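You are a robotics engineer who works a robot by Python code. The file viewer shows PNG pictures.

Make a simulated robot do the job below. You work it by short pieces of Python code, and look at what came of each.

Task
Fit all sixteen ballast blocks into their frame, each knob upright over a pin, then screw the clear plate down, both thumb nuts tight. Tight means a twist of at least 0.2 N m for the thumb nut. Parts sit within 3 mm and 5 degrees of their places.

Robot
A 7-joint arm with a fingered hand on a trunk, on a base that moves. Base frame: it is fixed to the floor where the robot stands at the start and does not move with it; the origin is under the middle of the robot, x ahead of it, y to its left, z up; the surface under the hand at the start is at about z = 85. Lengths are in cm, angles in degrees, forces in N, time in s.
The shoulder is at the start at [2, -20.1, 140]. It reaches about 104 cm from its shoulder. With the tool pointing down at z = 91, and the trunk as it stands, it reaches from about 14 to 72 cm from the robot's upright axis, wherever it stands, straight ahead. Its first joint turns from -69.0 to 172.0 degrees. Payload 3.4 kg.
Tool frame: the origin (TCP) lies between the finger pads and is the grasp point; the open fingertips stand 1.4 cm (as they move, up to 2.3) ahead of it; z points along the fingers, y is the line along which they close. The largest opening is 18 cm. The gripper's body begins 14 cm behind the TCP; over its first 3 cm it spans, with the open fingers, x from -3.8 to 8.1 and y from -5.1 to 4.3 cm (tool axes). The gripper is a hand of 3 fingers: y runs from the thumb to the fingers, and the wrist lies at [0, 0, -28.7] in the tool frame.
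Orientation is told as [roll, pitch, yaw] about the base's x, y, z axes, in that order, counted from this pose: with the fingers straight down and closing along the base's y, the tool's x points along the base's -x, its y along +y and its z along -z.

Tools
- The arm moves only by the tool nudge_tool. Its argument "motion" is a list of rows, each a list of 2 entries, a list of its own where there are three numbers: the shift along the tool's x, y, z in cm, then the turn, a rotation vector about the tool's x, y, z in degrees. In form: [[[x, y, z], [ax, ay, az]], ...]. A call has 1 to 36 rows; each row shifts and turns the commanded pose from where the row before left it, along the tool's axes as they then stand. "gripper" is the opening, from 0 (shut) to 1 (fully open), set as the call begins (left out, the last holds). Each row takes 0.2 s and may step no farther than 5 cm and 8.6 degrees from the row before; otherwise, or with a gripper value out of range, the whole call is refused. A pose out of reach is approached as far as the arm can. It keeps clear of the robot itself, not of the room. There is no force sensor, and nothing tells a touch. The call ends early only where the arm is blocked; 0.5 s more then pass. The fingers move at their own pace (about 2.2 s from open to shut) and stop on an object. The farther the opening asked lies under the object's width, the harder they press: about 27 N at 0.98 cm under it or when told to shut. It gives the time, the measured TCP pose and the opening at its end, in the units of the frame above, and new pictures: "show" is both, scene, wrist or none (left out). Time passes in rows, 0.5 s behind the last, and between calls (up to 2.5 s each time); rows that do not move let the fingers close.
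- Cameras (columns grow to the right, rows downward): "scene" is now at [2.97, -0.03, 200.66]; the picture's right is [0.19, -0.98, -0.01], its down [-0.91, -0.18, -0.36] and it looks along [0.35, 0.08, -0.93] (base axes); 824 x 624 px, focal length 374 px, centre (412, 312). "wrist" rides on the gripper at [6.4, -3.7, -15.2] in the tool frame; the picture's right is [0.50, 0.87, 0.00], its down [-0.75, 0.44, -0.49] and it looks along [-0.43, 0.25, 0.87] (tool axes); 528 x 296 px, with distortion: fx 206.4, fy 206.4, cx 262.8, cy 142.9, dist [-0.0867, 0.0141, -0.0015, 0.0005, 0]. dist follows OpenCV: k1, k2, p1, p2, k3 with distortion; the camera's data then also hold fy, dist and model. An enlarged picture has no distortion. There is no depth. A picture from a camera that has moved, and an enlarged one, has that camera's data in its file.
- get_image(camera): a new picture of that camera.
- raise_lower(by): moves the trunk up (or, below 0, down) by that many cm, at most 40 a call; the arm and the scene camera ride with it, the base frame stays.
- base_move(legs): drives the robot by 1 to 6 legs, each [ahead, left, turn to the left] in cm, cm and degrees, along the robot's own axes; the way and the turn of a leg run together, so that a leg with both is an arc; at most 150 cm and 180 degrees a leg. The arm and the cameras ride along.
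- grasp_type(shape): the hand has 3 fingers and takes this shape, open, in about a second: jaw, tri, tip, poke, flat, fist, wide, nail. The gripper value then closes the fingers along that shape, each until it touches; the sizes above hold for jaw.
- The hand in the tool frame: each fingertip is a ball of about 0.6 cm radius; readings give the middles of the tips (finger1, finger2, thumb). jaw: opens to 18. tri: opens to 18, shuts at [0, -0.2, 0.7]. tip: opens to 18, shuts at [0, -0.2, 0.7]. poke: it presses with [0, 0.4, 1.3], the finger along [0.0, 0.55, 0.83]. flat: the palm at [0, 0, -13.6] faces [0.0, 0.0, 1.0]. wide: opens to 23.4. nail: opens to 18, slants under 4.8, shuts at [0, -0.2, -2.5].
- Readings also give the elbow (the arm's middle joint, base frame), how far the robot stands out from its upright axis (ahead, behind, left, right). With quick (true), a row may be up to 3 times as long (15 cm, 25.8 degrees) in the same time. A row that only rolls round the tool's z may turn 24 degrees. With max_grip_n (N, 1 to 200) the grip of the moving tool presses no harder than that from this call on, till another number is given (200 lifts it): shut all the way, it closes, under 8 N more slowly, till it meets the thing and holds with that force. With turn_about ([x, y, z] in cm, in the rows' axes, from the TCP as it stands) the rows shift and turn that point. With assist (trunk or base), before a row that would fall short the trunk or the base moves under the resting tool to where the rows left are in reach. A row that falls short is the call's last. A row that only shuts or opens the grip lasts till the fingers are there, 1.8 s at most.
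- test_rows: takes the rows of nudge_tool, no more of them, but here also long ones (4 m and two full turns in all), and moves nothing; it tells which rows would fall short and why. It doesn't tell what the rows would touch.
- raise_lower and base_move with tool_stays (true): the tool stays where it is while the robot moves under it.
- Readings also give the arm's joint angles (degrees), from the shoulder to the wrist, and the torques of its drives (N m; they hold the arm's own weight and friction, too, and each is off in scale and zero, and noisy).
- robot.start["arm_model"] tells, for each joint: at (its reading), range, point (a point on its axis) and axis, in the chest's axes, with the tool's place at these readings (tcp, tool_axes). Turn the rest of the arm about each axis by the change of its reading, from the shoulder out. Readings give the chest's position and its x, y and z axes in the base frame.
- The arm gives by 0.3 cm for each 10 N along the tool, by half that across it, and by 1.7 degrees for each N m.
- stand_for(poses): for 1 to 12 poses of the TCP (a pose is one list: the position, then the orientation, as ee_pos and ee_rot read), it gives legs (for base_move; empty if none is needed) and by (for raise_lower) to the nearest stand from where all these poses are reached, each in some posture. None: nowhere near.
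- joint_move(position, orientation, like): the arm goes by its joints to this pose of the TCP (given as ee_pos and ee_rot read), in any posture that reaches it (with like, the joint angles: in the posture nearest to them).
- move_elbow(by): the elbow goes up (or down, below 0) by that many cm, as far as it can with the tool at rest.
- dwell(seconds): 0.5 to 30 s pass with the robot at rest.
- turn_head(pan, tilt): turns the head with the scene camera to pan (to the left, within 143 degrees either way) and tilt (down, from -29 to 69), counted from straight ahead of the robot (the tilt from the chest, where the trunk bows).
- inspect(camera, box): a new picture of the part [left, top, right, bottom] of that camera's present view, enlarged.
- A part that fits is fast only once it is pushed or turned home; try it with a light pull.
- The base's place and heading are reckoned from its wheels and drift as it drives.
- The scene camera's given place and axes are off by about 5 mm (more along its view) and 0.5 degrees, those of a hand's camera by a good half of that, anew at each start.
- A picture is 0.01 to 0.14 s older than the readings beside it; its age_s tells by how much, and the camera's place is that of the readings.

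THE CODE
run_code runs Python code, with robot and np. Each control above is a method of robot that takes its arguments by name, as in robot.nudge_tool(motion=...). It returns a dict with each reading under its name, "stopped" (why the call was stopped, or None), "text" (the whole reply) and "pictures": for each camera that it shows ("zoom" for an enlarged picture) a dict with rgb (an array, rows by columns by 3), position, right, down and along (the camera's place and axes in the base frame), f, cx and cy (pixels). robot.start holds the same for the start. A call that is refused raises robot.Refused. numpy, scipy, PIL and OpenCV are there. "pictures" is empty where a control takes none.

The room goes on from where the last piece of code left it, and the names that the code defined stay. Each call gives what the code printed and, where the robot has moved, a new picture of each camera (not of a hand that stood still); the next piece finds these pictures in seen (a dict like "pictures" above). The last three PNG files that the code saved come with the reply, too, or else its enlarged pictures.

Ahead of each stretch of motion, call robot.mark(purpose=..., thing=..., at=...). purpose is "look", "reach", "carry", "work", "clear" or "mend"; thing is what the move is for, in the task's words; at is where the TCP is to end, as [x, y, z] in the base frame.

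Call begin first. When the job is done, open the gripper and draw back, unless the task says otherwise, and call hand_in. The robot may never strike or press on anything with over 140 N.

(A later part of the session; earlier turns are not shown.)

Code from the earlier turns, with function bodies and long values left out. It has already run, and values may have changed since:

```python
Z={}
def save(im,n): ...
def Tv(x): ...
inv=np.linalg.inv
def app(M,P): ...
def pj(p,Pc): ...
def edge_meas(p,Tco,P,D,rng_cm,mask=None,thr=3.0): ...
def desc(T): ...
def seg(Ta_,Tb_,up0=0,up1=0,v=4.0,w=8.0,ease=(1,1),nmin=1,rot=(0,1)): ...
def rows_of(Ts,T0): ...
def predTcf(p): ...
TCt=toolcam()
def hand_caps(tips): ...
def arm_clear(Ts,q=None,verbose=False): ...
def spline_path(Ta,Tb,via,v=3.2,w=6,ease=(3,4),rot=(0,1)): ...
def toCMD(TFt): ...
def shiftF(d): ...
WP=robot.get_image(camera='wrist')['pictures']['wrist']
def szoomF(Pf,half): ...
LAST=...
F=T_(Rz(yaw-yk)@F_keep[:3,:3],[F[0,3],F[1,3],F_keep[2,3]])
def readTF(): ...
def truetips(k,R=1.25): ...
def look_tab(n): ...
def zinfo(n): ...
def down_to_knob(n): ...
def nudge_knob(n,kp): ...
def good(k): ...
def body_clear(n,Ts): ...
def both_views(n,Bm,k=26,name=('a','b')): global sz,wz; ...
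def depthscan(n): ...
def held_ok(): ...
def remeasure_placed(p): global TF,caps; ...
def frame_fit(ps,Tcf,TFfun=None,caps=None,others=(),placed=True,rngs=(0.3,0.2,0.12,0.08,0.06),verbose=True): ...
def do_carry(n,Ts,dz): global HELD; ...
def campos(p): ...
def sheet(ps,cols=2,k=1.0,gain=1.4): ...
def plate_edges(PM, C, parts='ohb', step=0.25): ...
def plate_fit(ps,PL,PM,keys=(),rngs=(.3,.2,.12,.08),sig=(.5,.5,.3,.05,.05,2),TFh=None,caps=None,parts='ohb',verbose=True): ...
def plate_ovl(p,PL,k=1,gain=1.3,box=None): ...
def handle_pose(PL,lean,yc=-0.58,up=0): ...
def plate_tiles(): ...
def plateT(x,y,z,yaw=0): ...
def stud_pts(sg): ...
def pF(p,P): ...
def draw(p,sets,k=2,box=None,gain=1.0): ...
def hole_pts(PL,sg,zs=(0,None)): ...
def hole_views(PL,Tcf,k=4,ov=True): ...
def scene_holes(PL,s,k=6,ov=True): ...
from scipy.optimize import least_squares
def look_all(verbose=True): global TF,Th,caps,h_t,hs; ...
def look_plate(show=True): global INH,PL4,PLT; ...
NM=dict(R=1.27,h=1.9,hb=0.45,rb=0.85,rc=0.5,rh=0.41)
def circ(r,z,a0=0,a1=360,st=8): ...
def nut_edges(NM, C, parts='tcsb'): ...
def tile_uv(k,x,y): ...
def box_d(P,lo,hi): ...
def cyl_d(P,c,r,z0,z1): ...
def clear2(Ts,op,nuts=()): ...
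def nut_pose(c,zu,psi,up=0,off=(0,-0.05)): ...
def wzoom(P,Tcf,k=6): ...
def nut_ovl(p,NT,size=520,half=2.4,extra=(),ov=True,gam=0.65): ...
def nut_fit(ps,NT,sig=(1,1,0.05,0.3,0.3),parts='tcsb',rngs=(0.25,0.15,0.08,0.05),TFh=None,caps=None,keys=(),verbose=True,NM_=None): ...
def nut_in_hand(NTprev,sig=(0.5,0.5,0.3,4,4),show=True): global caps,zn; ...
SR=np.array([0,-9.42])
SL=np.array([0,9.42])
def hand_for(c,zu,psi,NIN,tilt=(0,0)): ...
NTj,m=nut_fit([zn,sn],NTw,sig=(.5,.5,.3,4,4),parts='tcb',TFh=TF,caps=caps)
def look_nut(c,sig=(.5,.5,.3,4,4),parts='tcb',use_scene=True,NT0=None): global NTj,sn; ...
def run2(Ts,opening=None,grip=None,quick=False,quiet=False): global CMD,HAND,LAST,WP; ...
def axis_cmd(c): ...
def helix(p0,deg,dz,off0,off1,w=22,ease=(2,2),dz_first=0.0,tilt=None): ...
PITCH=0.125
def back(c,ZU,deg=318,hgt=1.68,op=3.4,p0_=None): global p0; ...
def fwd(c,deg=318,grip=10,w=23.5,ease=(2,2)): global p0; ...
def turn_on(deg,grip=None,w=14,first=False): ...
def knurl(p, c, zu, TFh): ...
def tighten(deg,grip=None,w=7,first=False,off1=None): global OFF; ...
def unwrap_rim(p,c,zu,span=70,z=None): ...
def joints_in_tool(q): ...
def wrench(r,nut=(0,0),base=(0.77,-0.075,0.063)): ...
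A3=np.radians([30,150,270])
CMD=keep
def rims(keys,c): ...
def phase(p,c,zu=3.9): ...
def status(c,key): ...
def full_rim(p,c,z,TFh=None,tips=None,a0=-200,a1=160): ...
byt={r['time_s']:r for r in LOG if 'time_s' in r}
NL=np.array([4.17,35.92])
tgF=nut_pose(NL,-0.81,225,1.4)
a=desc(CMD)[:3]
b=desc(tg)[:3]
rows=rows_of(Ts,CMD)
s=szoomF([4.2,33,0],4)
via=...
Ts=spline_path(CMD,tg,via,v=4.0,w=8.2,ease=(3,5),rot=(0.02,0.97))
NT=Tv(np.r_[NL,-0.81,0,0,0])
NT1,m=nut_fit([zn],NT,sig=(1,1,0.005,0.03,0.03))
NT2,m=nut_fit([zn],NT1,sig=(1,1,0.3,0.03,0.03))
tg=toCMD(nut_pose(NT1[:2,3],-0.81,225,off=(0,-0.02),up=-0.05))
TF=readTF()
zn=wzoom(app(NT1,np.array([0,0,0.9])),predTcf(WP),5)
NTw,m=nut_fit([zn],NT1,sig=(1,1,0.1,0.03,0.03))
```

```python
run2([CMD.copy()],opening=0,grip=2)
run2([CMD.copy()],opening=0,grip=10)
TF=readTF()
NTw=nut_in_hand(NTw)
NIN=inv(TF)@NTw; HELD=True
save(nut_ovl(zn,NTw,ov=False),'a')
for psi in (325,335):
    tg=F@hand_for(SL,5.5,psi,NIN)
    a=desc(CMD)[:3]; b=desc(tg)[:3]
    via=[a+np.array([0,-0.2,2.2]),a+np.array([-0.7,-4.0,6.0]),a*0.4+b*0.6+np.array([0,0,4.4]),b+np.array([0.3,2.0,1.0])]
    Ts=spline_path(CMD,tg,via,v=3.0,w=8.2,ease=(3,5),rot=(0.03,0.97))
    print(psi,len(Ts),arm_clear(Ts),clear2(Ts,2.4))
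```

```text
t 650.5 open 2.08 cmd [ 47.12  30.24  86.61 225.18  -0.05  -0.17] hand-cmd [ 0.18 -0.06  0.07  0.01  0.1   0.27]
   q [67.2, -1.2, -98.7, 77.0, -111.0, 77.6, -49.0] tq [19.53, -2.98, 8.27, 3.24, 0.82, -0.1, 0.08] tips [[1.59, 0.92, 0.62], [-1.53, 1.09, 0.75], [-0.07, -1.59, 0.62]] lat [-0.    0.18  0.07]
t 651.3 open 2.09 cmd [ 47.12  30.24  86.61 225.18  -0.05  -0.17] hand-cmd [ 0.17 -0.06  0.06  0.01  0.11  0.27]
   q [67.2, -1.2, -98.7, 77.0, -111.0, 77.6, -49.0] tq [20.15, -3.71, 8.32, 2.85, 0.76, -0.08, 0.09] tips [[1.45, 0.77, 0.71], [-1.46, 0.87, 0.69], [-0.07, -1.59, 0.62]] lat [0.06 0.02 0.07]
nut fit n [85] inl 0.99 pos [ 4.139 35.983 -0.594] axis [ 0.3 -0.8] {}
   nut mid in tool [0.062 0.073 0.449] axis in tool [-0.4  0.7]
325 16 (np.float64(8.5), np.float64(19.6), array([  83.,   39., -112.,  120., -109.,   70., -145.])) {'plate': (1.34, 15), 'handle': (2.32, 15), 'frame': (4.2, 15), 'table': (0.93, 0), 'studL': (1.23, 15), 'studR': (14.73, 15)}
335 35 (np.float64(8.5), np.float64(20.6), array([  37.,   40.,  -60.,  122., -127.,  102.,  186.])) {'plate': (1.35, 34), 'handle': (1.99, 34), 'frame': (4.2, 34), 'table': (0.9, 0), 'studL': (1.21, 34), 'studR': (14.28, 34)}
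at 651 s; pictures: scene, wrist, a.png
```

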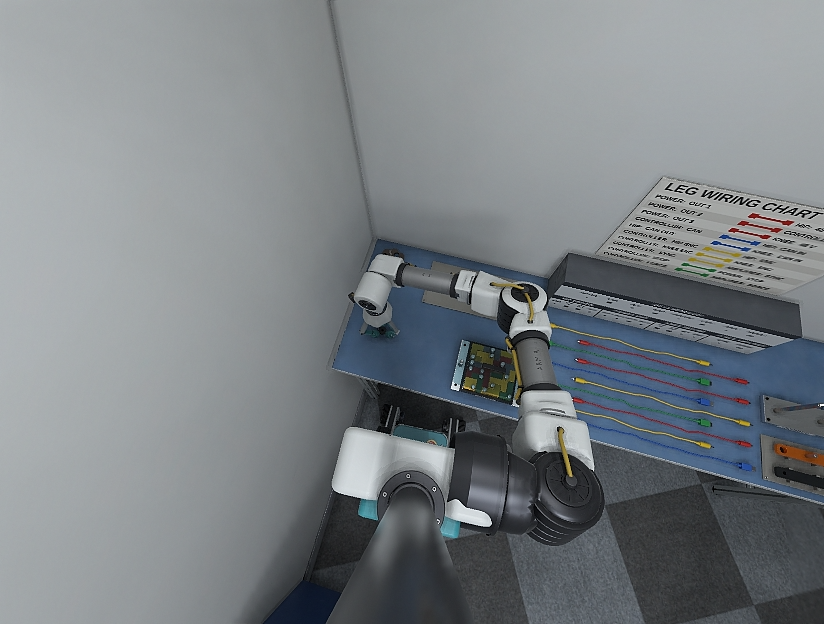

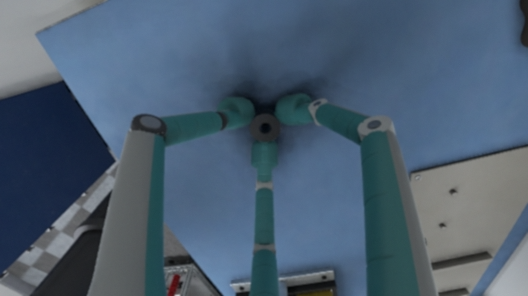

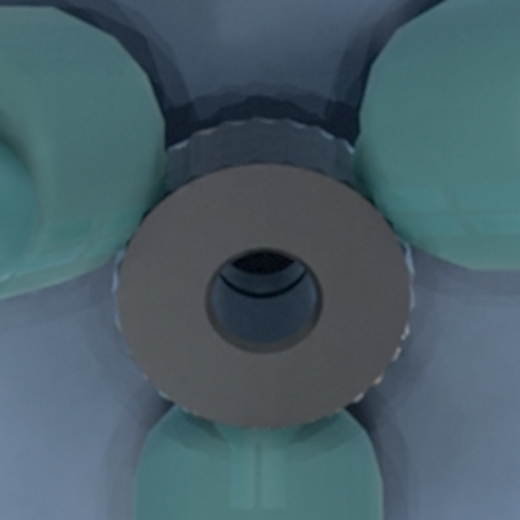

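```python
tg=F@hand_for(SL,5.5,329,NIN)
a=desc(CMD)[:3]; b=desc(tg)[:3]
via=[a+np.array([0,-0.2,2.2]),a+np.array([-0.7,-4.0,6.0]),a*0.4+b*0.6+np.array([0,0,4.4]),b+np.array([0.3,2.0,1.0])]
Ts=spline_path(CMD,tg,via,v=3.0,w=8.2,ease=(3,5),rot=(0.03,0.97))
print(len(Ts),arm_clear(Ts),clear2(Ts,2.4)); assert len(Ts)<20
robot.mark(purpose='carry',thing='left thumb nut',at=[float(x) for x in (F@hand_for(SL,4.4,329,NIN))[:3,3]])
run2(Ts)
look_nut(SL)
```

```text
17 (np.float64(8.5), np.float64(19.6), array([  83.,   39., -113.,  120., -109.,   70., -149.])) {'plate': (1.34, 16), 'handle': (2.17, 16), 'frame': (4.2, 16), 'table': (0.9, 0), 'studL': (1.22, 16), 'studR': (14.54, 16)}
t 655.1 open 2.09 cmd [ 43.35   3.52  92.77 329.2   -0.    -0.03] hand-cmd [ 0.21 -0.07 -0.01 -0.21  0.04  0.36]
   q [82.7, 37.4, -111.4, 119.1, -108.4, 70.9, -149.1] tq [17.13, 0.9, 7.44, 2.37, 0.69, -0.13, 0.05] tips [[1.48, 0.88, 0.64], [-1.46, 0.87, 0.69], [-0.07, -1.59, 0.62]] lat [-0.02  0.02  0.07]
   frame fit: {2.0: 0, 1.0: 384, 0.7: 0, 0.5: 539} med 0.27
TF [  0.35    9.191   6.963 328.808   0.067   0.215] seen-read [ 0.11  -0.069  0.027  0.025 -0.018 -0.167] scene [-0.004  0.005  0.005 -0.001 -0.005  0.013]
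nut fit n [84] inl 0.85 pos [0.375 9.257 5.466] axis [-0.7  1.4] {}
   nut mid in tool [0.034 0.084 0.497] axis in tool [1.5 0.8]
nut fit n [77, 12] inl 0.81 pos [0.394 9.252 5.438] axis [-1.   1.8] {}
   joint: mid in tool [0.023 0.092 0.525]
at 655 s; pictures: scene, wrist, a.png
```

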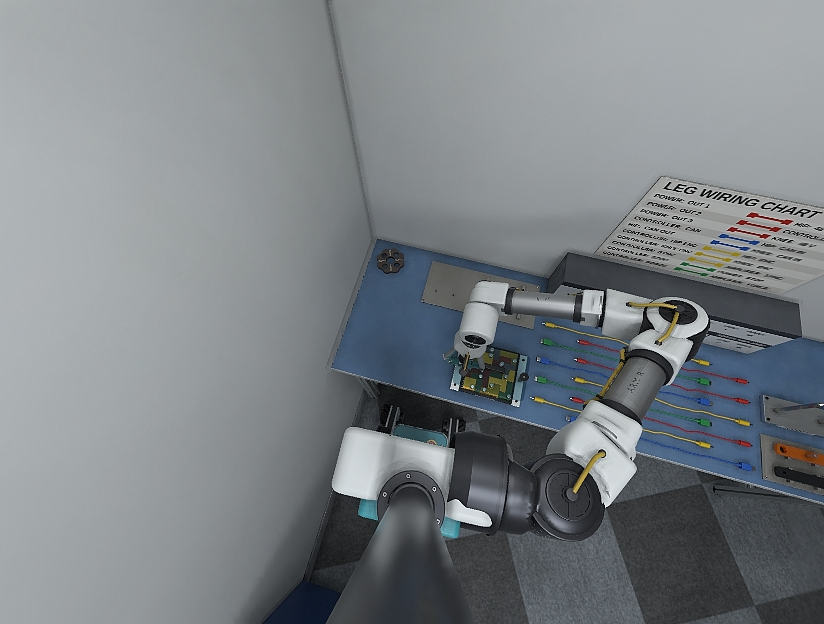

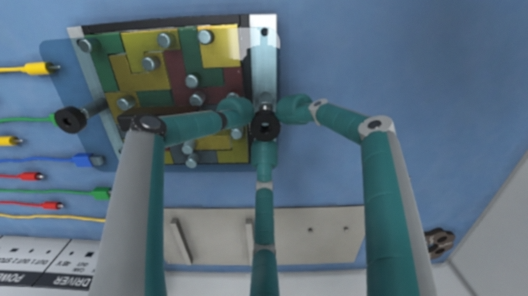

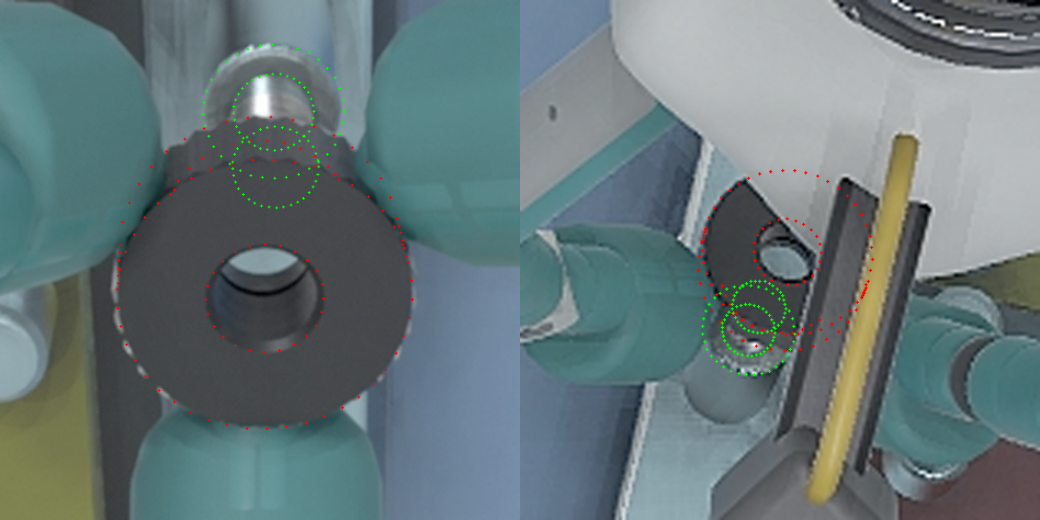

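```python
NIN=inv(TF)@NTj
d=np.r_[SL-NTj[:2,3],5.0-NTj[2,3]]; print(d)
tg=shiftF(d*np.array([0.85,0.85,1]))
run2(seg(CMD,tg,v=0.25,w=1,ease=(1,1)))
look_nut(SL)
```

```text
[-0.394  0.168 -0.438]
t 656.3 open 1.99 cmd [ 43.02   3.66  92.33 329.2   -0.    -0.03] hand-cmd [ 0.23 -0.15 -0.07 -0.18 -0.03  0.3 ]
   q [82.2, 37.0, -111.6, 119.2, -109.1, 70.8, -148.4] tq [17.24, 0.92, 7.43, 2.87, 0.71, -0.06, 0.09] tips [[1.54, 0.83, 0.65], [-1.45, 0.7, 0.7], [0.04, -1.6, 0.85]] lat [ 0.05 -0.12 -0.04]
   frame fit: {2.0: 0, 1.0: 378, 0.7: 0, 0.5: 473} med 0.24
TF [ -0.002   9.341   6.518 328.814   0.012   0.225] seen-read [ 0.07   0.017  0.073  0.003  0.004 -0.09 ] scene [-0.019 -0.003  0.005 -0.002 -0.006  0.011]
nut fit n [86] inl 0.88 pos [0.043 9.401 4.947] axis [-1.6 -1.1] {}
   nut mid in tool [0.004 0.044 0.571] axis in tool [ 1.  -1.9]
nut fit n [75, 12] inl 0.86 pos [0.066 9.371 4.923] axis [-2.2  0.2] {}
   joint: mid in tool [-0.01   0.045  0.595]
at 656 s; pictures: scene, wrist, a.png
```

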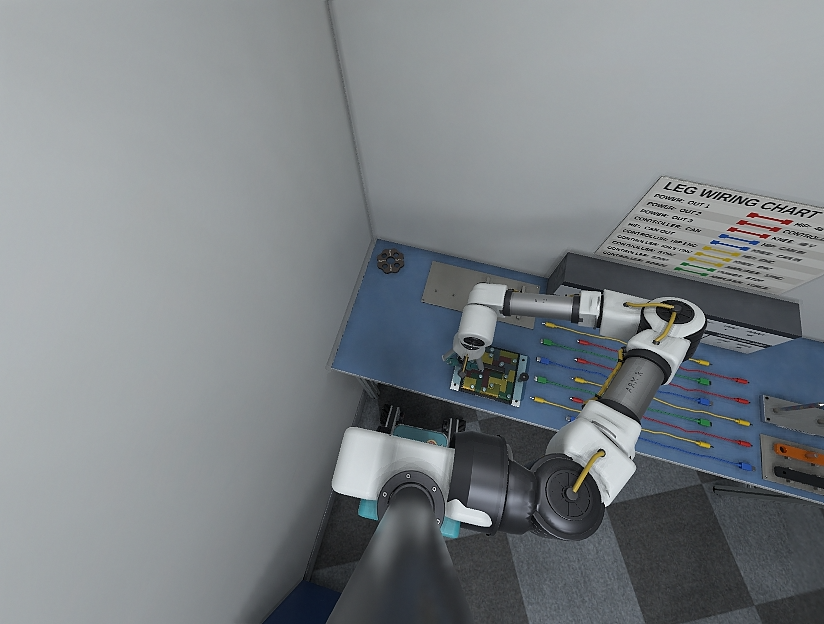

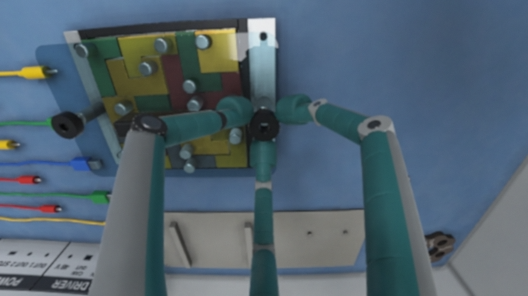

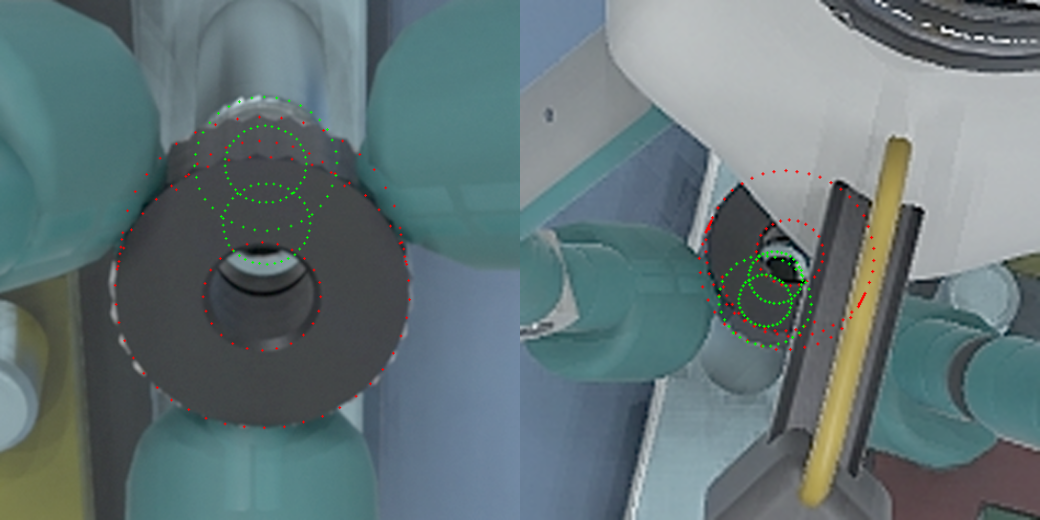

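```python
NIN=inv(TF)@NTj
tg=shiftF([-0.03,0.025,-0.6])
run2(seg(CMD,tg,v=0.16,w=1,ease=(1,1)))
look_nut(SL)
print(wrench(LAST))
```

```text
t 658.0 open 2.01 cmd [ 42.99   3.69  91.73 329.2   -0.    -0.03] hand-cmd [ 0.28 -0.18  0.05 -0.16  0.03  0.31]
   q [81.6, 36.8, -111.8, 118.7, -109.7, 70.5, -148.4] tq [16.52, 1.18, 7.2, 2.65, 0.62, -0.09, 0.07] tips [[1.54, 0.83, 0.65], [-1.47, 0.92, 0.71], [0.04, -1.6, 0.85]] lat [ 0.05  0.06 -0.04]
   frame fit: {2.0: 0, 1.0: 371, 0.7: 0, 0.5: 517} med 0.23
TF [ -0.005   9.339   5.929 328.798   0.017   0.23 ] seen-read [ 0.052  0.027 -0.033 -0.033 -0.05  -0.102] scene [-0.005  0.     0.006 -0.002 -0.006  0.013]
nut fit n [82] inl 0.94 pos [0.051 9.393 4.377] axis [-2.2 -0.1] {}
   nut mid in tool [0.011 0.055 0.552] axis in tool [ 2.1 -1.3]
nut fit n [73, 11] inl 0.94 pos [0.061 9.351 4.358] axis [-2.3  2. ] {}
   joint: mid in tool [0.001 0.054 0.573]
[-0.445  0.333  0.007]
at 658 s; pictures: scene, wrist, a.png
```

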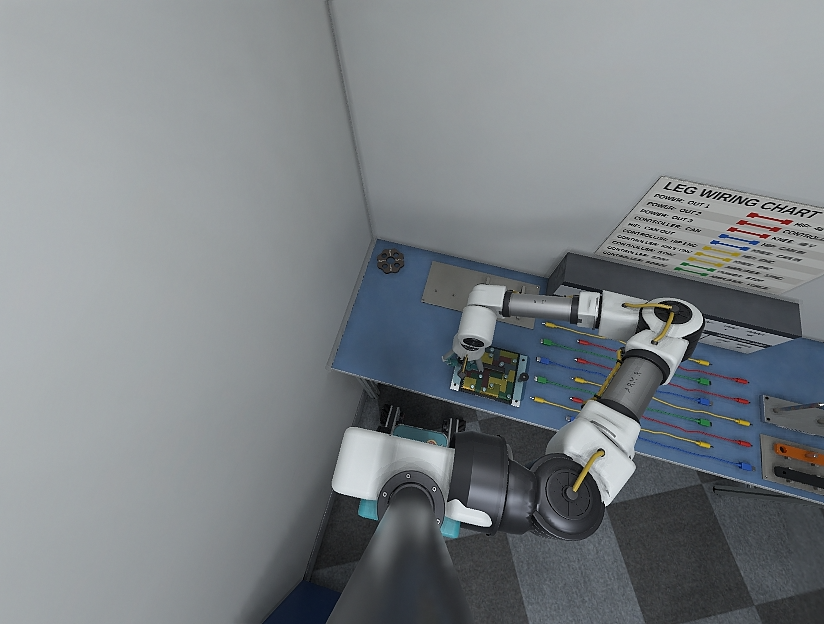

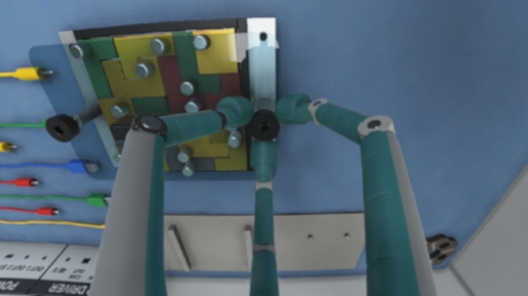

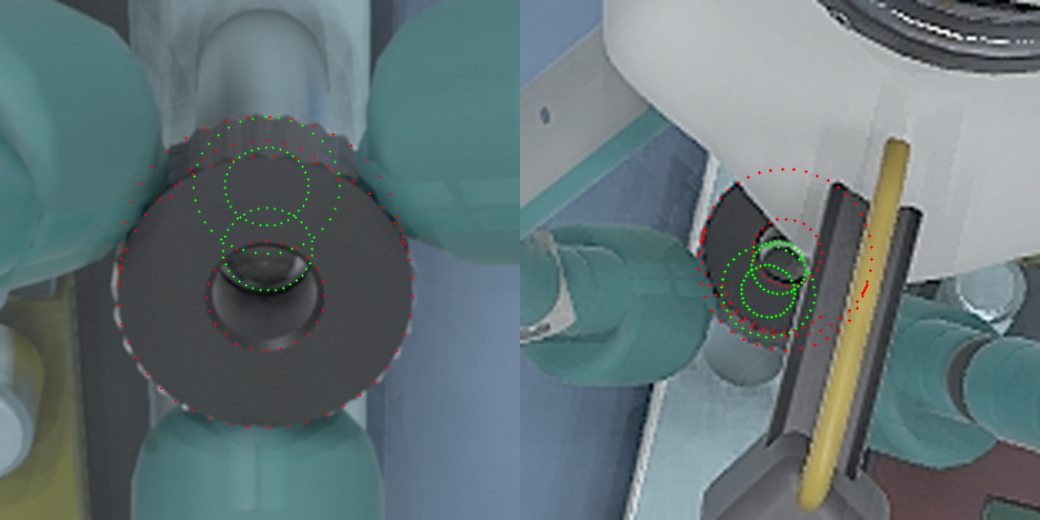

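```python
p0=axis_cmd(SL)+np.array([-0.0,0.0]); print(p0)
DEG=310
Ts=helix(p0,DEG,-PITCH*DEG/360,(0,0.06),(0,0.06),w=23.5,dz_first=-0.1)
print(arm_clear(Ts),clear2(Ts,2.4))
print(robot.test_rows(motion=rows_of(Ts,CMD))['text'])
robot.mark(purpose='work',thing='left thumb nut',at=[float(x) for x in Ts[-1][:3,3]])
run2(Ts)
look_nut(SL); print(wrench(LAST))
```

```text
[42.993  3.768]
(np.float64(34.8), np.float64(23.7), array([  42.,   40.,  -66.,  120., -126.,   98.,  145.])) {'plate': (0.1, 15), 'handle': (1.82, 4), 'frame': (2.95, 14), 'table': (4.81, 14), 'studL': (0.81, 14), 'studR': (13.62, 4)}
every row is in reach
fingertips at the last pose, as now bent (base frame): [[41.5, 3.9, 90.8], [44.3, 5.0, 90.8], [43.7, 2.1, 90.7]]
t 661.7 open 2.21 cmd [43.01  3.71 91.52 19.2  -0.   -0.03] hand-cmd [ 0.24 -0.21  0.04 -0.03  0.13  0.01]
   q [42.1, 39.4, -66.2, 120.2, -126.0, 98.7, 145.0] tq [11.83, 2.4, 5.79, 5.56, 1.49, 0.05, 0.14] tips [[1.54, 0.83, 0.57], [-1.5, 0.77, 0.64], [0.04, -1.68, 0.67]] lat [ 0.05 -0.08 -0.04]
   frame fit: {2.0: 0, 1.0: 202, 0.7: 0, 0.5: 279} med 0.21
TF [ 0.033  9.322  5.751 18.984  0.077  0.011] seen-read [ 0.106  0.003  0.008  0.028 -0.066 -0.039] scene [-0.001  0.005  0.006 -0.003 -0.005  0.02 ]
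nut fit n [86] inl 0.8 pos [-0.019  9.415  4.365] axis [ 0.  -2.3] {}
   nut mid in tool [0.032 0.065 0.387] axis in tool [ 0.7 -2.1]
nut fit n [74, 8] inl 0.71 pos [0.04  9.405 4.278] axis [-1.5 -0.2] {}
   joint: mid in tool [-0.008  0.081  0.473]
[2.292 1.086 0.077]
at 662 s; pictures: scene, wrist, a.png
```

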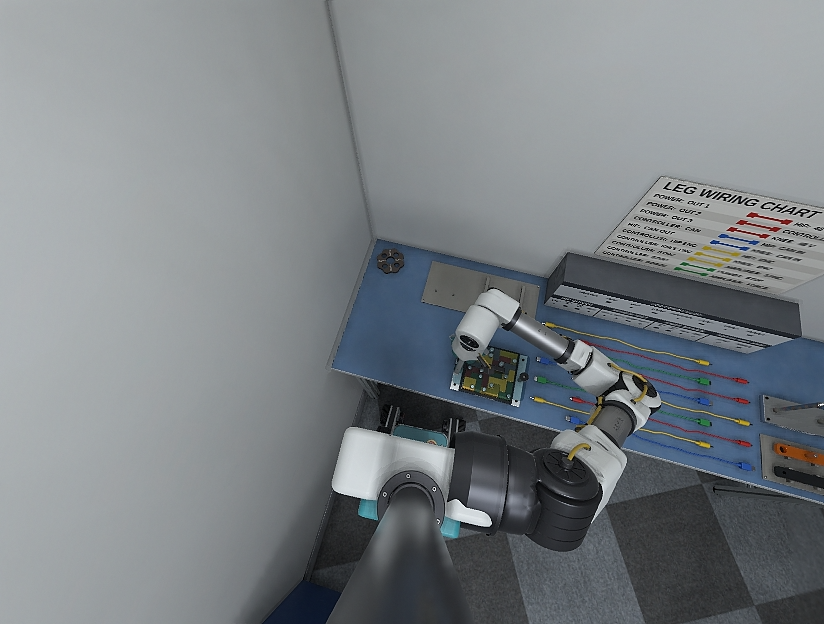

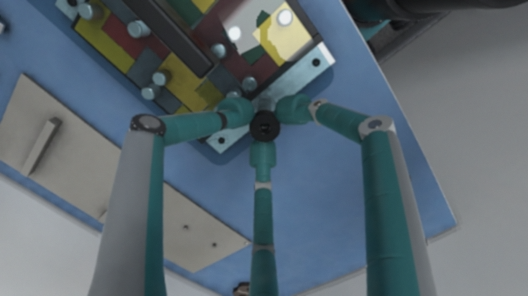

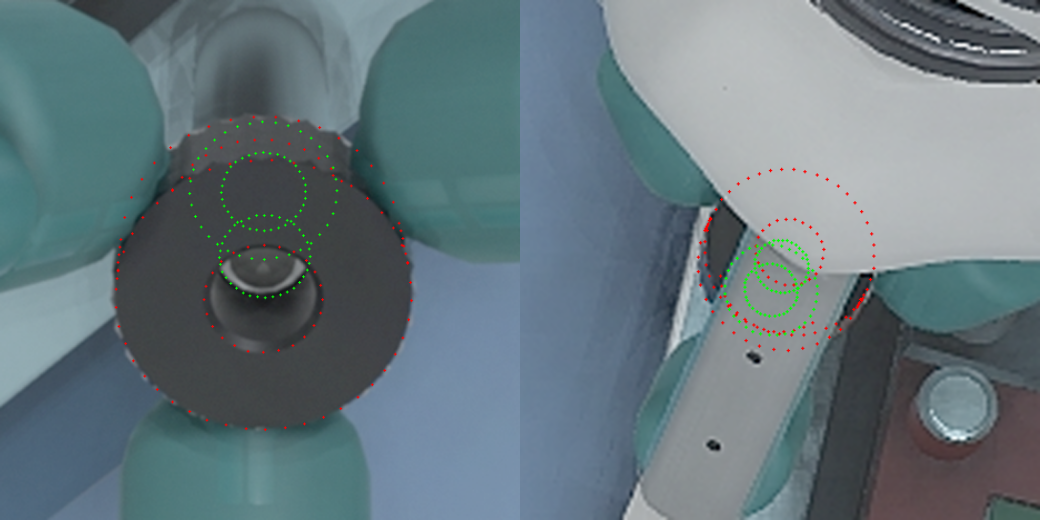

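```python
Z['L1']=zn
def gauge(p,c,zu,TFh=None,tips=None):
    NT=Tv(np.r_[c,zu,0,0,0])
    kw={} if TFh is None else dict(TFh=TFh,caps=hand_caps(tips))
    T,m=nut_fit([p],NT,sig=(.3,.3,.002,.02,.02),parts='tc',verbose=False,**kw)
    C=app(inv(p['Tcf']@T),np.zeros(3)); zs=4.87-zu; rs=0.3; dx=np.zeros(2)
    u=C[:2]/np.linalg.norm(C[:2]); v=np.array([-u[1],u[0]])
    for rng in (0.09,0.05,0.03):
        P,D=circ(rs,zs,st=6); P[:,:2]+=dx
        k=(NM['h']-0.08-zs)/(C[2]-zs); Q=P+(C-P)*k; ok=np.hypot(Q[:,0],Q[:,1])<0.37
        P=P[ok];D=D[ok]
        idx,uv,nn=edge_meas(p,p['Tcf']@T,P,D,rng)
        P0=P[idx].copy()
        def fun(x):
            Pn=P0.copy(); Pn[:,2]+=x[0]; Pn[:,:2]+=x[1]*v
            return ((pj(p,app(p['Tcf']@T,Pn))-uv)*nn).sum(1)
        x=least_squares(fun,np.zeros(2),loss='soft_l1',f_scale=0.4).x; zs+=x[0]; dx=dx+x[1]*v
    return round(float(4.87-zs),3),len(idx),round(float(np.median(abs(fun(x)))),2)
for k,t in (('tR2',630.3),('tR3',631.9),('tR4',633.6),('tR5',635.2),('tR7',638.5),('tR8',641.3),('tR10',643.8)):
    print(k,gauge(Z[k],SR,3.9,inv(Z[k]['Tcf'])@TCt,byt[t]['fingertips']))
ZU=4.29
back(SL,ZU,deg=322,hgt=1.62)
look_nut(SL,NT0=Tv(np.r_[SL,ZU,0,0,0]),sig=(.3,.3,.3,1,1),use_scene=False)
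print(gauge(zn,SL,ZU,TF,LAST['fingertips']),LAST['elbow'])
e=np.linalg.norm(TF[:2,3]-SL)
assert e<0.25 and abs(NTj[2,3]-ZU)<0.15 and 1.4<TF[2,3]-ZU<1.85
p0=axis_cmd(SL)
fwd(SL,deg=332); ZU-=0.115
look_nut(SL,NT0=Tv(np.r_[SL,ZU,0,0,0]),sig=(.3,.3,.3,1,1),use_scene=False)
print(gauge(zn,SL,ZU,TF,LAST['fingertips']),LAST['elbow'],wrench(LAST))
```

```text
tR2 (3.807, 36, 0.05)
tR3 (3.794, 37, 0.04)
tR4 (3.805, 37, 0.05)
tR5 (3.792, 34, 0.15)
tR7 (3.801, 36, 0.08)
tR8 (3.795, 36, 0.03)
tR10 (3.809, 38, 0.04)
t 666.9 open 3.43 cmd [ 42.97   3.75  91.68 -18.8   -0.    -0.03] hand-cmd [ 0.1  -0.08 -0.24  0.14  0.12  0.14]
   q [82.6, 36.1, -113.3, 118.6, -109.8, 69.2, -159.8] tq [17.4, 0.24, 7.94, 2.81, 0.73, 0.02, 0.13] tips [[2.14, 1.19, 0.67], [-1.96, 1.09, 0.72], [-0.07, -2.28, 0.71]] lat [ 0.04 -0.04  0.07]
   frame fit: {2.0: 0, 1.0: 336, 0.7: 0, 0.5: 491} med 0.2
TF [ -0.058   9.528   5.728 -18.895   0.181   0.027] seen-read [ 0.19   0.049  0.11  -0.025  0.023 -0.141] scene [-0.014  0.01   0.005 -0.002 -0.005  0.014]
nut fit n [92] inl 0.86 pos [0.039 9.393 4.289] axis [-2.1  0.4] {}
   nut mid in tool [-0.099 -0.103  0.44 ] axis in tool [ 2.2 -0.1]
(4.244, 23, 0.05) [47.22, -28.73, 134.58]
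t 671.4 open 2.49 cmd [43.04  3.6  91.57  9.2  -0.   -0.03] hand-cmd [ 0.03 -0.23 -0.18  0.11  0.03  0.24]
   q [40.7, 39.1, -64.9, 120.2, -126.5, 99.4, 154.1] tq [13.77, 2.5, 7.81, 5.37, 0.24, -0.81, 0.12] tips [[1.26, 0.52, 0.77], [-1.63, 0.86, 0.65], [-0.01, -1.57, 0.64]] lat [ 0.18 -0.07  0.01]
   frame fit: {2.0: 2, 1.0: 223, 0.7: 0, 0.5: 249} med 0.17
TF [-0.225  9.342  5.617  9.189  0.186  0.251] seen-read [ 0.031  0.157  0.056  0.089  0.135 -0.026] scene [-0.005  0.003  0.002 -0.    -0.004  0.005]
nut fit n [84] inl 0.82 pos [-0.015  9.373  4.266] axis [-0.3 -0.5] {}
   nut mid in tool [-0.207 -0.012  0.351] axis in tool [ 0.6 -0.2]
(4.136, 25, 0.14) [36.74, -30.97, 116.49] [-2.621  1.505  0.057]
at 671 s; pictures: scene, wrist, a.png
```

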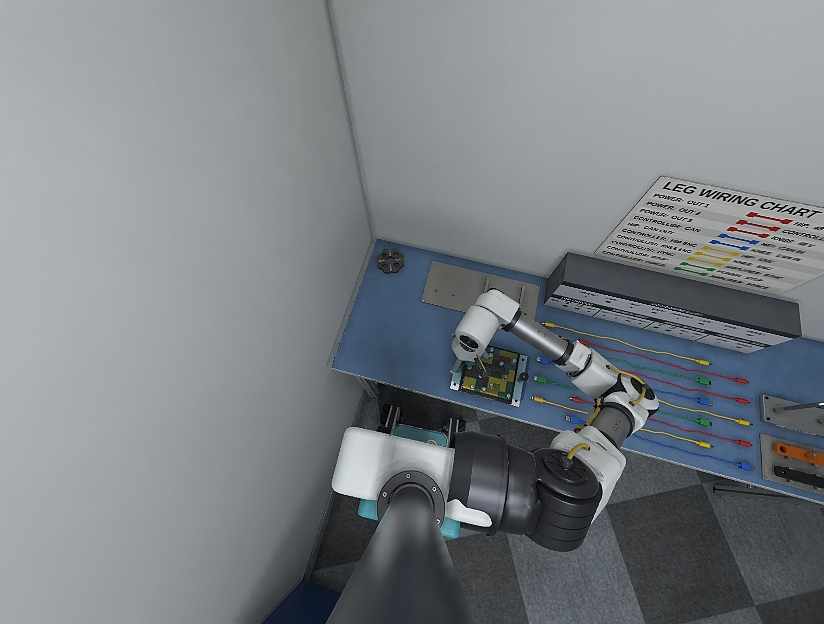

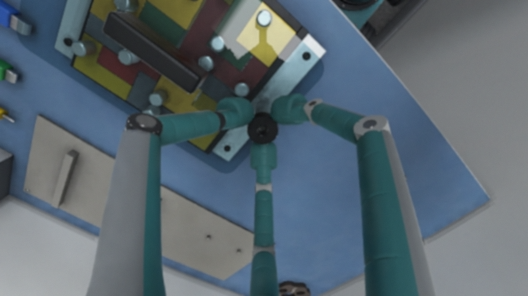

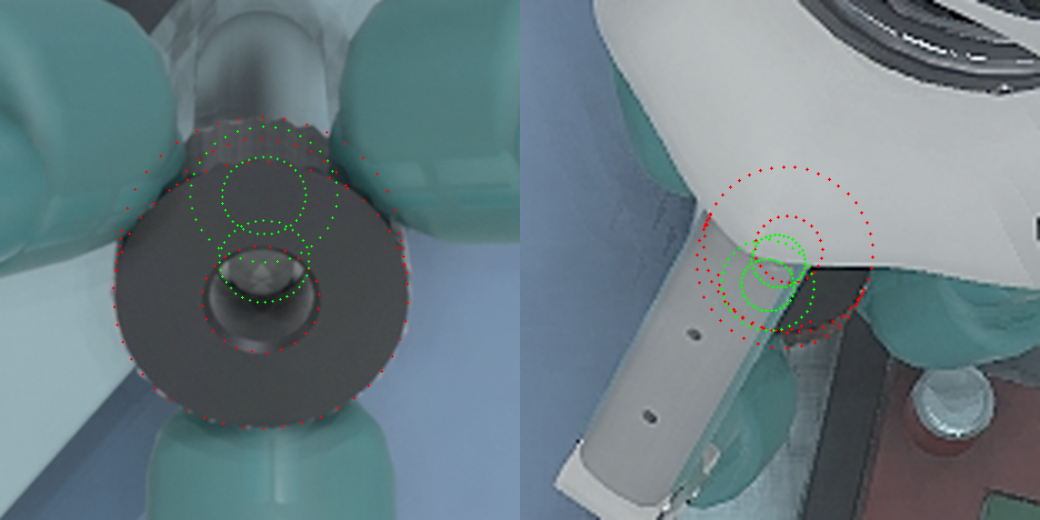

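```python
ZU=4.22
back(SL,ZU,deg=335,hgt=1.66,p0_=np.array([43.05,3.70]))
look_nut(SL,NT0=Tv(np.r_[SL,ZU,0,0,0]),sig=(.3,.3,.3,1,1),use_scene=False)
print(gauge(zn,SL,ZU,TF,LAST['fingertips']),LAST['elbow'])
e=np.linalg.norm(TF[:2,3]-SL)
assert e<0.25 and abs(NTj[2,3]-ZU)<0.15 and 1.4<TF[2,3]-ZU<1.85
p0=p0+np.array([0.03,0.02])
fwd(SL,deg=342); ZU-=0.119
look_nut(SL,NT0=Tv(np.r_[SL,ZU,0,0,0]),sig=(.3,.3,.3,1,1),use_scene=False)
print(gauge(zn,SL,ZU-0.08,TF,LAST['fingertips']),LAST['elbow'],wrench(LAST))
```

```text
t 676.2 open 3.39 cmd [ 43.04   3.66  91.83 -15.8   -0.    -0.03] hand-cmd [ 0.13  0.03 -0.14  0.02  0.22  0.  ]
   q [83.1, 36.1, -113.7, 118.9, -109.6, 68.9, -162.4] tq [17.95, 0.61, 7.55, 2.94, 0.86, 0.03, 0.02] tips [[1.97, 1.26, 0.67], [-2.02, 1.19, 0.72], [-0.01, -2.26, 0.73]] lat [-0.11  0.02  0.01]
   frame fit: {2.0: 0, 1.0: 272, 0.7: 0, 0.5: 493} med 0.17
TF [ -0.069   9.474   5.862 -16.083   0.26   -0.065] seen-read [ 0.082 -0.033 -0.007 -0.095 -0.    -0.095] scene [-0.008  0.009  0.004 -0.001 -0.005  0.01 ]
nut fit n [90] inl 0.87 pos [0.023 9.403 4.199] axis [-1.6 -0.1] {}
   nut mid in tool [-0.082 -0.055  0.663] axis in tool [ 1.5 -0.3]
(4.113, 26, 0.07) [47.32, -28.7, 134.48]
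t 681.0 open 2.26 cmd [43.08  3.68 91.71  2.2  -0.   -0.03] hand-cmd [-0.03 -0.01 -0.17  0.08 -0.07  0.06]
   q [40.7, 38.7, -64.8, 120.2, -126.8, 99.8, 161.4] tq [14.64, 3.47, 8.21, 4.44, 0.39, -0.7, 0.07] tips [[1.27, 0.91, 0.68], [-1.56, 0.91, 0.73], [-0.05, -1.69, 0.75]] lat [-0.15  0.01  0.05]
   frame fit: {2.0: 0, 1.0: 279, 0.7: 0, 0.5: 371} med 0.2
TF [-0.134  9.454  5.735  2.107  0.046  0.006] seen-read [ 0.137 -0.03   0.013  0.037  0.091 -0.088] scene [-0.004 -0.005  0.004 -0.001 -0.004  0.007]
nut fit n [79] inl 0.72 pos [0.025 9.388 4.078] axis [-1.3  0.3] {}
   nut mid in tool [-0.135 -0.067  0.657] axis in tool [1.3 0.4]
(4.014, 28, 0.04) [36.9, -31.32, 116.77] [-1.837  1.623  0.007]
at 681 s; pictures: scene, wrist, a.png
```

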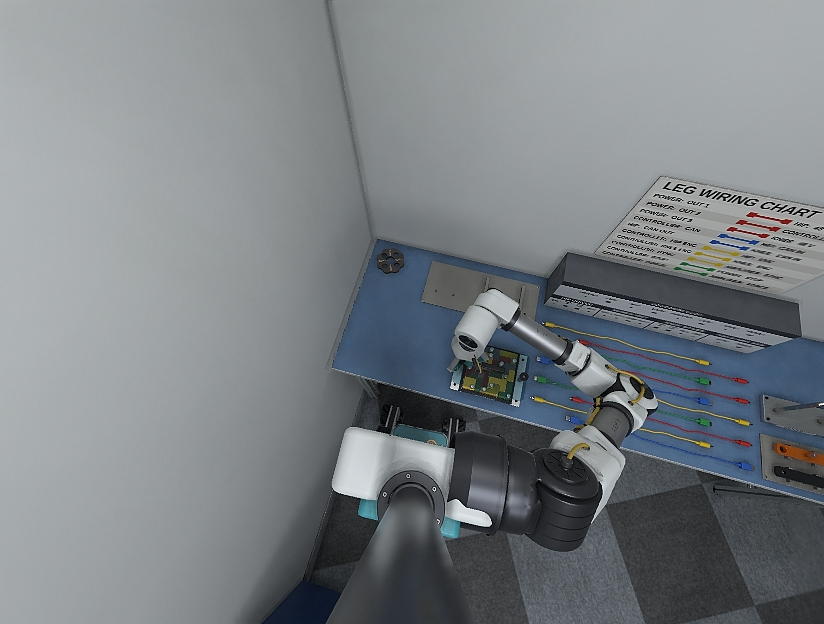

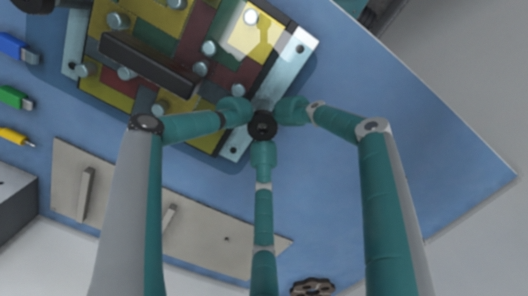

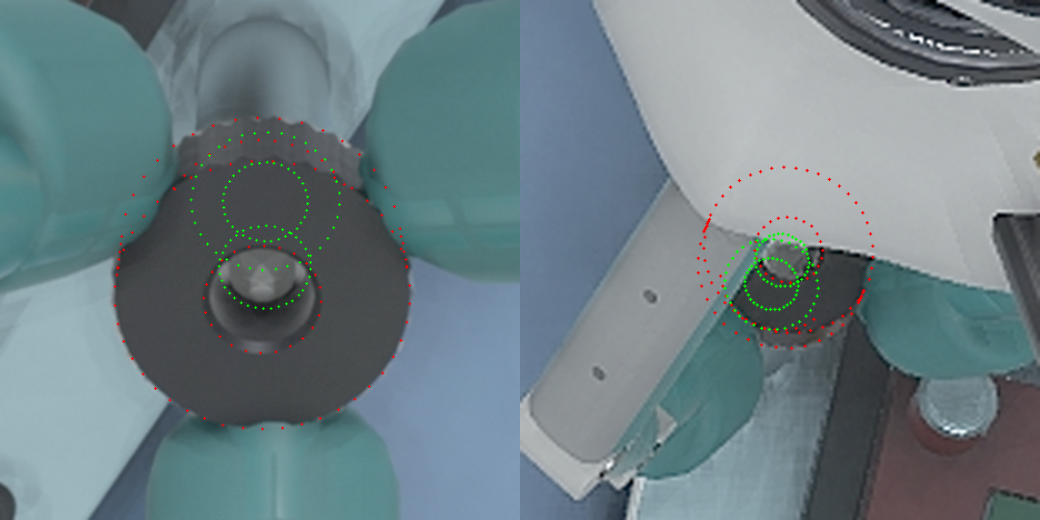

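```python
ZU=4.10
back(SL,ZU,deg=342,hgt=1.62,p0_=np.array([43.12,3.68]))
look_nut(SL,NT0=Tv(np.r_[SL,ZU,0,0,0]),sig=(.3,.3,.3,1,1),use_scene=False)
print(gauge(zn,SL,ZU-0.08,TF,LAST['fingertips']),LAST['elbow'])
e=np.linalg.norm(TF[:2,3]-SL)
assert e<0.25 and abs(NTj[2,3]-ZU)<0.15 and 1.4<TF[2,3]-ZU<1.85
fwd(SL,deg=342); ZU-=0.119
look_nut(SL,NT0=Tv(np.r_[SL,ZU,0,0,0]),sig=(.3,.3,.3,1,1),use_scene=False)
print(gauge(zn,SL,ZU-0.08,TF,LAST['fingertips']),LAST['elbow'],wrench(LAST))
```

```text
t 686.3 open 3.41 cmd [ 43.11   3.64  91.7  -15.8   -0.    -0.03] hand-cmd [ 0.18  0.08 -0.18 -0.14  0.05  0.02]
   q [84.0, 35.6, -114.5, 118.7, -109.0, 68.5, -162.1] tq [17.02, -0.1, 7.73, 2.04, 0.8, -0.1, 0.05] tips [[2.0, 1.09, 0.86], [-2.0, 1.11, 0.69], [0.04, -2.38, 0.69]] lat [ 0.06 -0.04 -0.04]
   frame fit: {2.0: 0, 1.0: 323, 0.7: 0, 0.5: 488} med 0.18
TF [ -0.028   9.515   5.783 -16.134   0.072   0.006] seen-read [ 0.002 -0.016  0.091  0.02  -0.017 -0.042] scene [-0.005  0.005  0.005 -0.001 -0.005  0.015]
nut fit n [93] inl 0.87 pos [0.029 9.428 4.07 ] axis [-1.5 -1.1] {}
   nut mid in tool [-0.06  -0.094  0.713] axis in tool [ 1.1 -1.4]
(4.007, 28, 0.05) [47.48, -28.54, 134.48]
t 691.1 open 2.37 cmd [43.12  3.64 91.58  2.2  -0.   -0.03] hand-cmd [ 0.07  0.04 -0.12  0.13  0.23  0.36]
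   q [40.2, 38.6, -64.1, 120.0, -126.7, 99.9, 160.8] tq [14.58, 3.37, 7.66, 4.74, 0.31, -0.24, 0.11] tips [[1.35, 0.73, 0.73], [-1.55, 0.76, 0.67], [-0.01, -1.78, 0.71]] lat [ 0.04 -0.12  0.01]
   frame fit: {2.0: 0, 1.0: 275, 0.7: 0, 0.5: 363} med 0.2
TF [-0.079  9.523  5.613  2.143  0.278  0.294] seen-read [ 0.048  0.034 -0.025  0.026  0.022 -0.108] scene [-0.007  0.004  0.003 -0.002 -0.004  0.004]
nut fit n [73] inl 0.73 pos [0.006 9.425 3.968] axis [-0.2 -1.8] {}
   nut mid in tool [-0.081 -0.135  0.644] axis in tool [ 0.5 -1.5]
(3.896, 31, 0.07) [36.55, -30.95, 116.39] [-1.636  0.024  0.047]
at 691 s; pictures: scene, wrist, a.png
```

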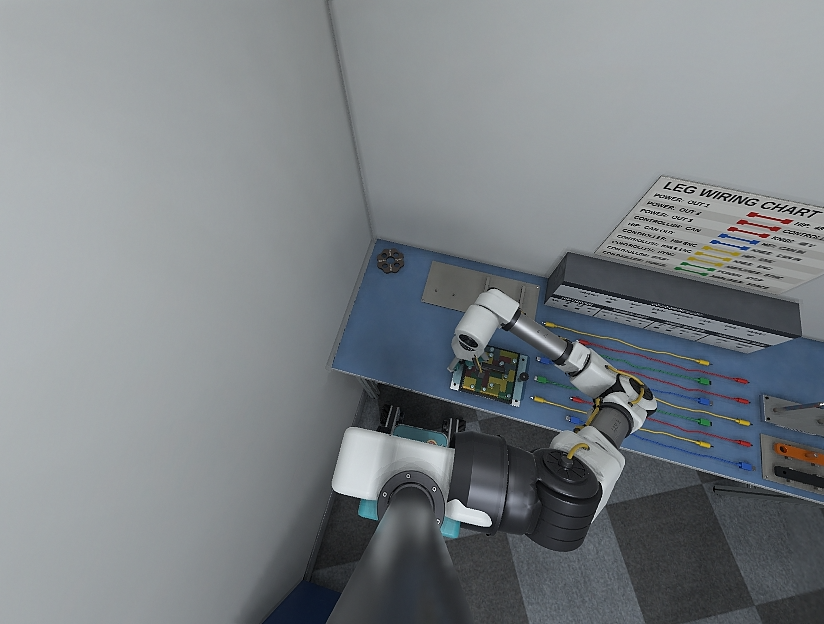

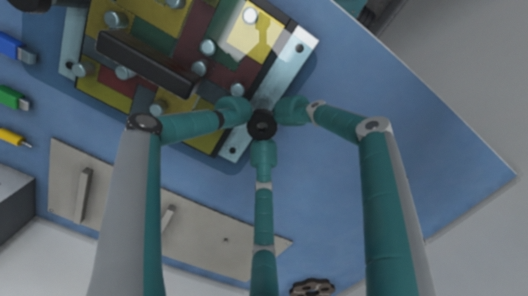

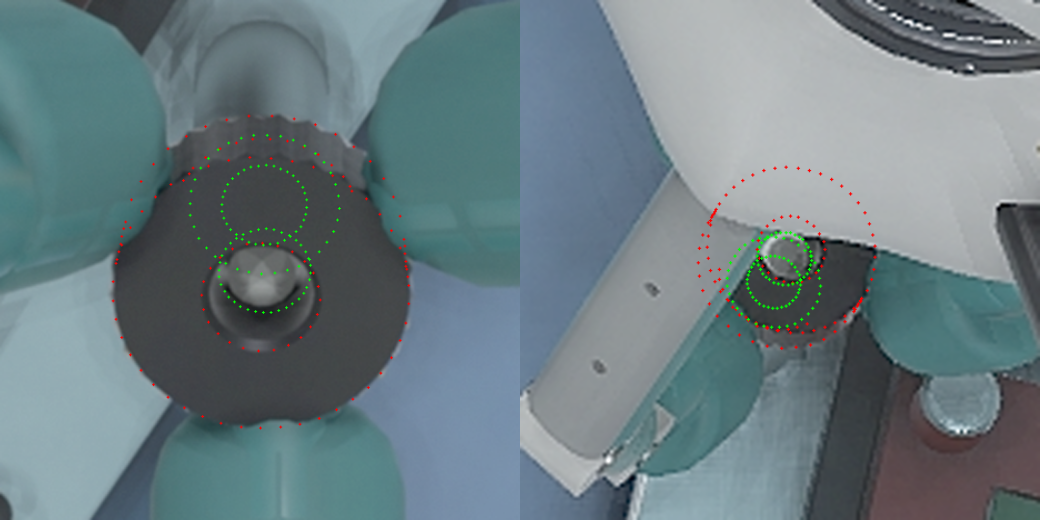

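```python
ZU=3.99
p0=np.array([43.17,3.56])
OFF=(0.33,-0.03)
dz=(ZU+1.6)-TF[2,3]
Ts=[CMD.copy()]+helix(p0,-342,dz,(0,0.04),(0,0.0),w=23.5,ease=(1,2))
# slide to the offset over the last rows
for i,b in zip((-4,-3,-2,-1),(0.25,0.55,0.85,1)):
    Ts[i][:3,3]-=Ts[i][:3,:3]@np.array([OFF[0],OFF[1],0])*b
print(clear2(Ts,3.7))
run2(Ts,opening=3.7)
look_nut(SL,NT0=Tv(np.r_[SL,ZU,0,0,0]),sig=(.3,.3,.03,1,1),use_scene=False)
print(gauge(zn,SL,ZU-0.08,TF,LAST['fingertips']),phase(zn,SL,ZU))
```

```text
{'plate': (-0.05, 13), 'handle': (1.17, 6), 'frame': (2.8, 14), 'table': (4.66, 14), 'studL': (1.27, 17), 'studR': (12.95, 6)}
t 696.1 open 3.81 cmd [ 43.5    3.5   91.55 -15.8   -0.    -0.03] hand-cmd [ 0.02  0.08 -0.19 -0.31  0.24  0.34]
   q [83.4, 35.9, -114.6, 117.7, -109.2, 67.8, -163.1] tq [18.0, 0.24, 7.79, 1.91, 0.88, 0.03, 0.03] tips [[2.23, 1.26, 0.69], [-2.14, 1.24, 0.71], [0.01, -2.46, 0.68]] lat [ 0.02  0.   -0.01]
   frame fit: {2.0: 0, 1.0: 317, 0.7: 0, 0.5: 489} med 0.19
TF [  0.356   9.361   5.559 -16.293   0.233   0.23 ] seen-read [ 0.169 -0.028  0.012  0.033 -0.042 -0.142] scene [-0.009  0.008  0.006 -0.002 -0.006  0.006]
nut fit n [89] inl 0.84 pos [0.023 9.377 3.98 ] axis [-1.8  0.6] {}
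   nut mid in tool [ 0.354 -0.078  0.581] axis in tool [2.2 0.3]
(3.878, 33, 0.04) (1.51, 1.5)
at 696 s; pictures: scene, wrist, a.png
```

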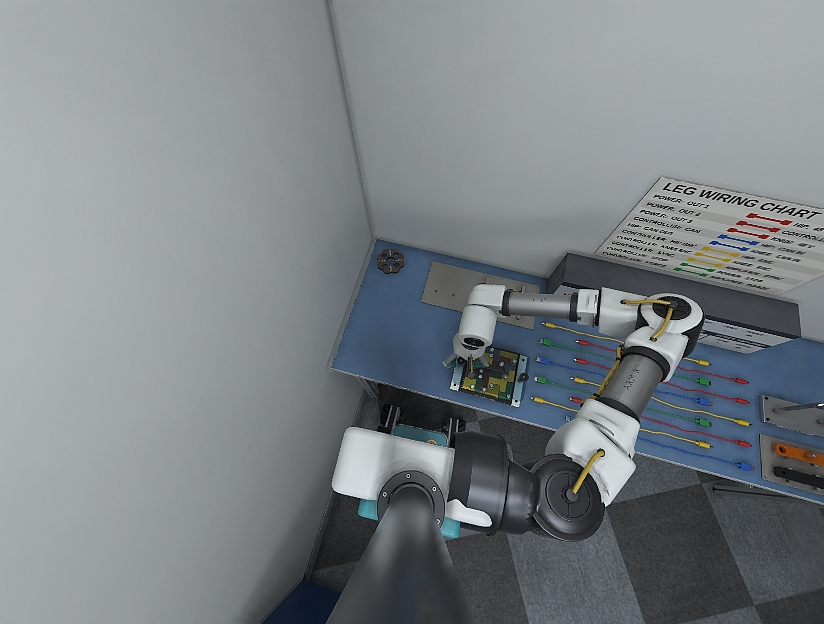

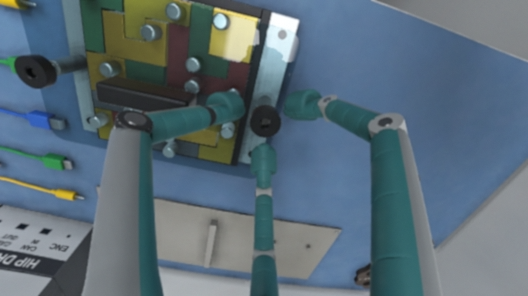

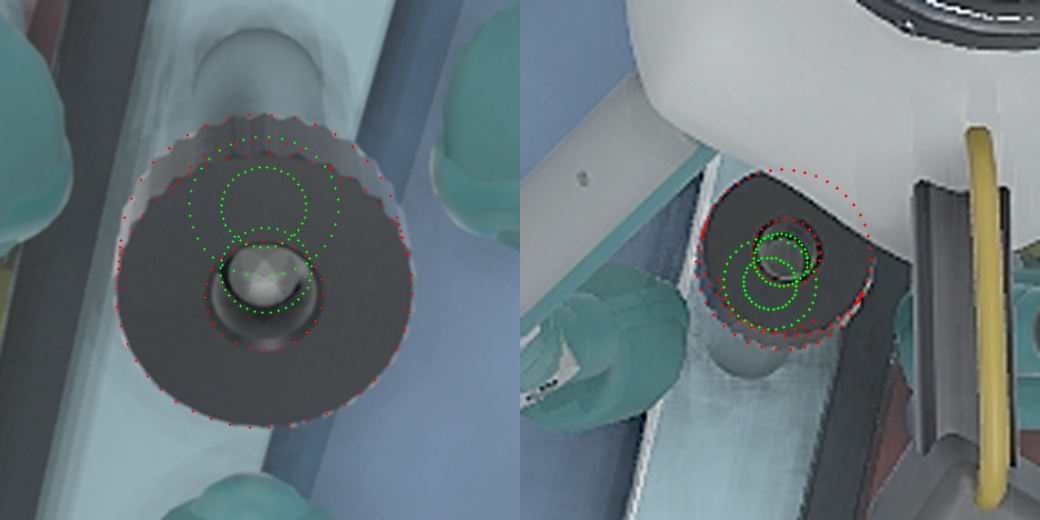

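```python
Ts=[CMD.copy()]+helix(p0,185,-0.03,OFF,(0.33,-0.1),w=22,ease=(2,2)); OFF=(0.33,-0.1)
run2(Ts,opening=0,grip=16)
def statusL(key,zu=3.9):
    look_nut(SL,NT0=Tv(np.r_[SL,zu,0,0,0]),sig=(.3,.3,.03,.3,.3),use_scene=False)
    Z[key]=zn; nt=app(inv(TF)@NTj,np.array([0,0,1.0])); f=np.array(LAST['fingertips'])
    print('   GAUGE',gauge(zn,SL,3.85,TF,LAST['fingertips']),'PHASE',phase(zn,SL),'wrench',wrench(LAST,nt[:2]),'rad',np.round(f[:,0]*np.cos(A3)+f[:,1]*np.sin(A3),2))
statusL('tL0')
```

```text
t 699.7 open 2.19 cmd [ 42.83   3.58  91.52 159.2   -0.    -0.03] hand-cmd [ 0.14  0.12 -0.31 -0.14  0.1   0.11]
   q [62.0, 40.9, -89.9, 119.4, -117.5, 84.7, 14.8] tq [16.88, 2.67, 7.93, 4.01, 0.98, 0.75, 0.04] tips [[1.55, 0.94, 0.64], [-1.07, 0.6, 0.69], [0.04, -1.7, 0.72]] lat [-0.04 -0.02 -0.04]
   frame fit: {2.0: 0, 1.0: 220, 0.7: 0, 0.5: 441} med 0.36
TF [ -0.396   9.557   5.634 158.811   0.002   0.101] seen-read [-0.027  0.034  0.237 -0.033 -0.059  0.018] scene [-0.013  0.     0.006 -0.002 -0.006  0.031]
nut fit n [76] inl 0.86 pos [-0.026  9.515  3.997] axis [ 0.3 -0.1] {}
   nut mid in tool [ 0.367 -0.096  0.637] axis in tool [ 0.2 -0. ]
   GAUGE (3.82, 36, 0.1) PHASE (11.72, 2.6) wrench [-0.04   2.911 -0.034] rad [1.81 1.23 1.7 ]
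at 700 s; pictures: scene, wrist, a.png
```

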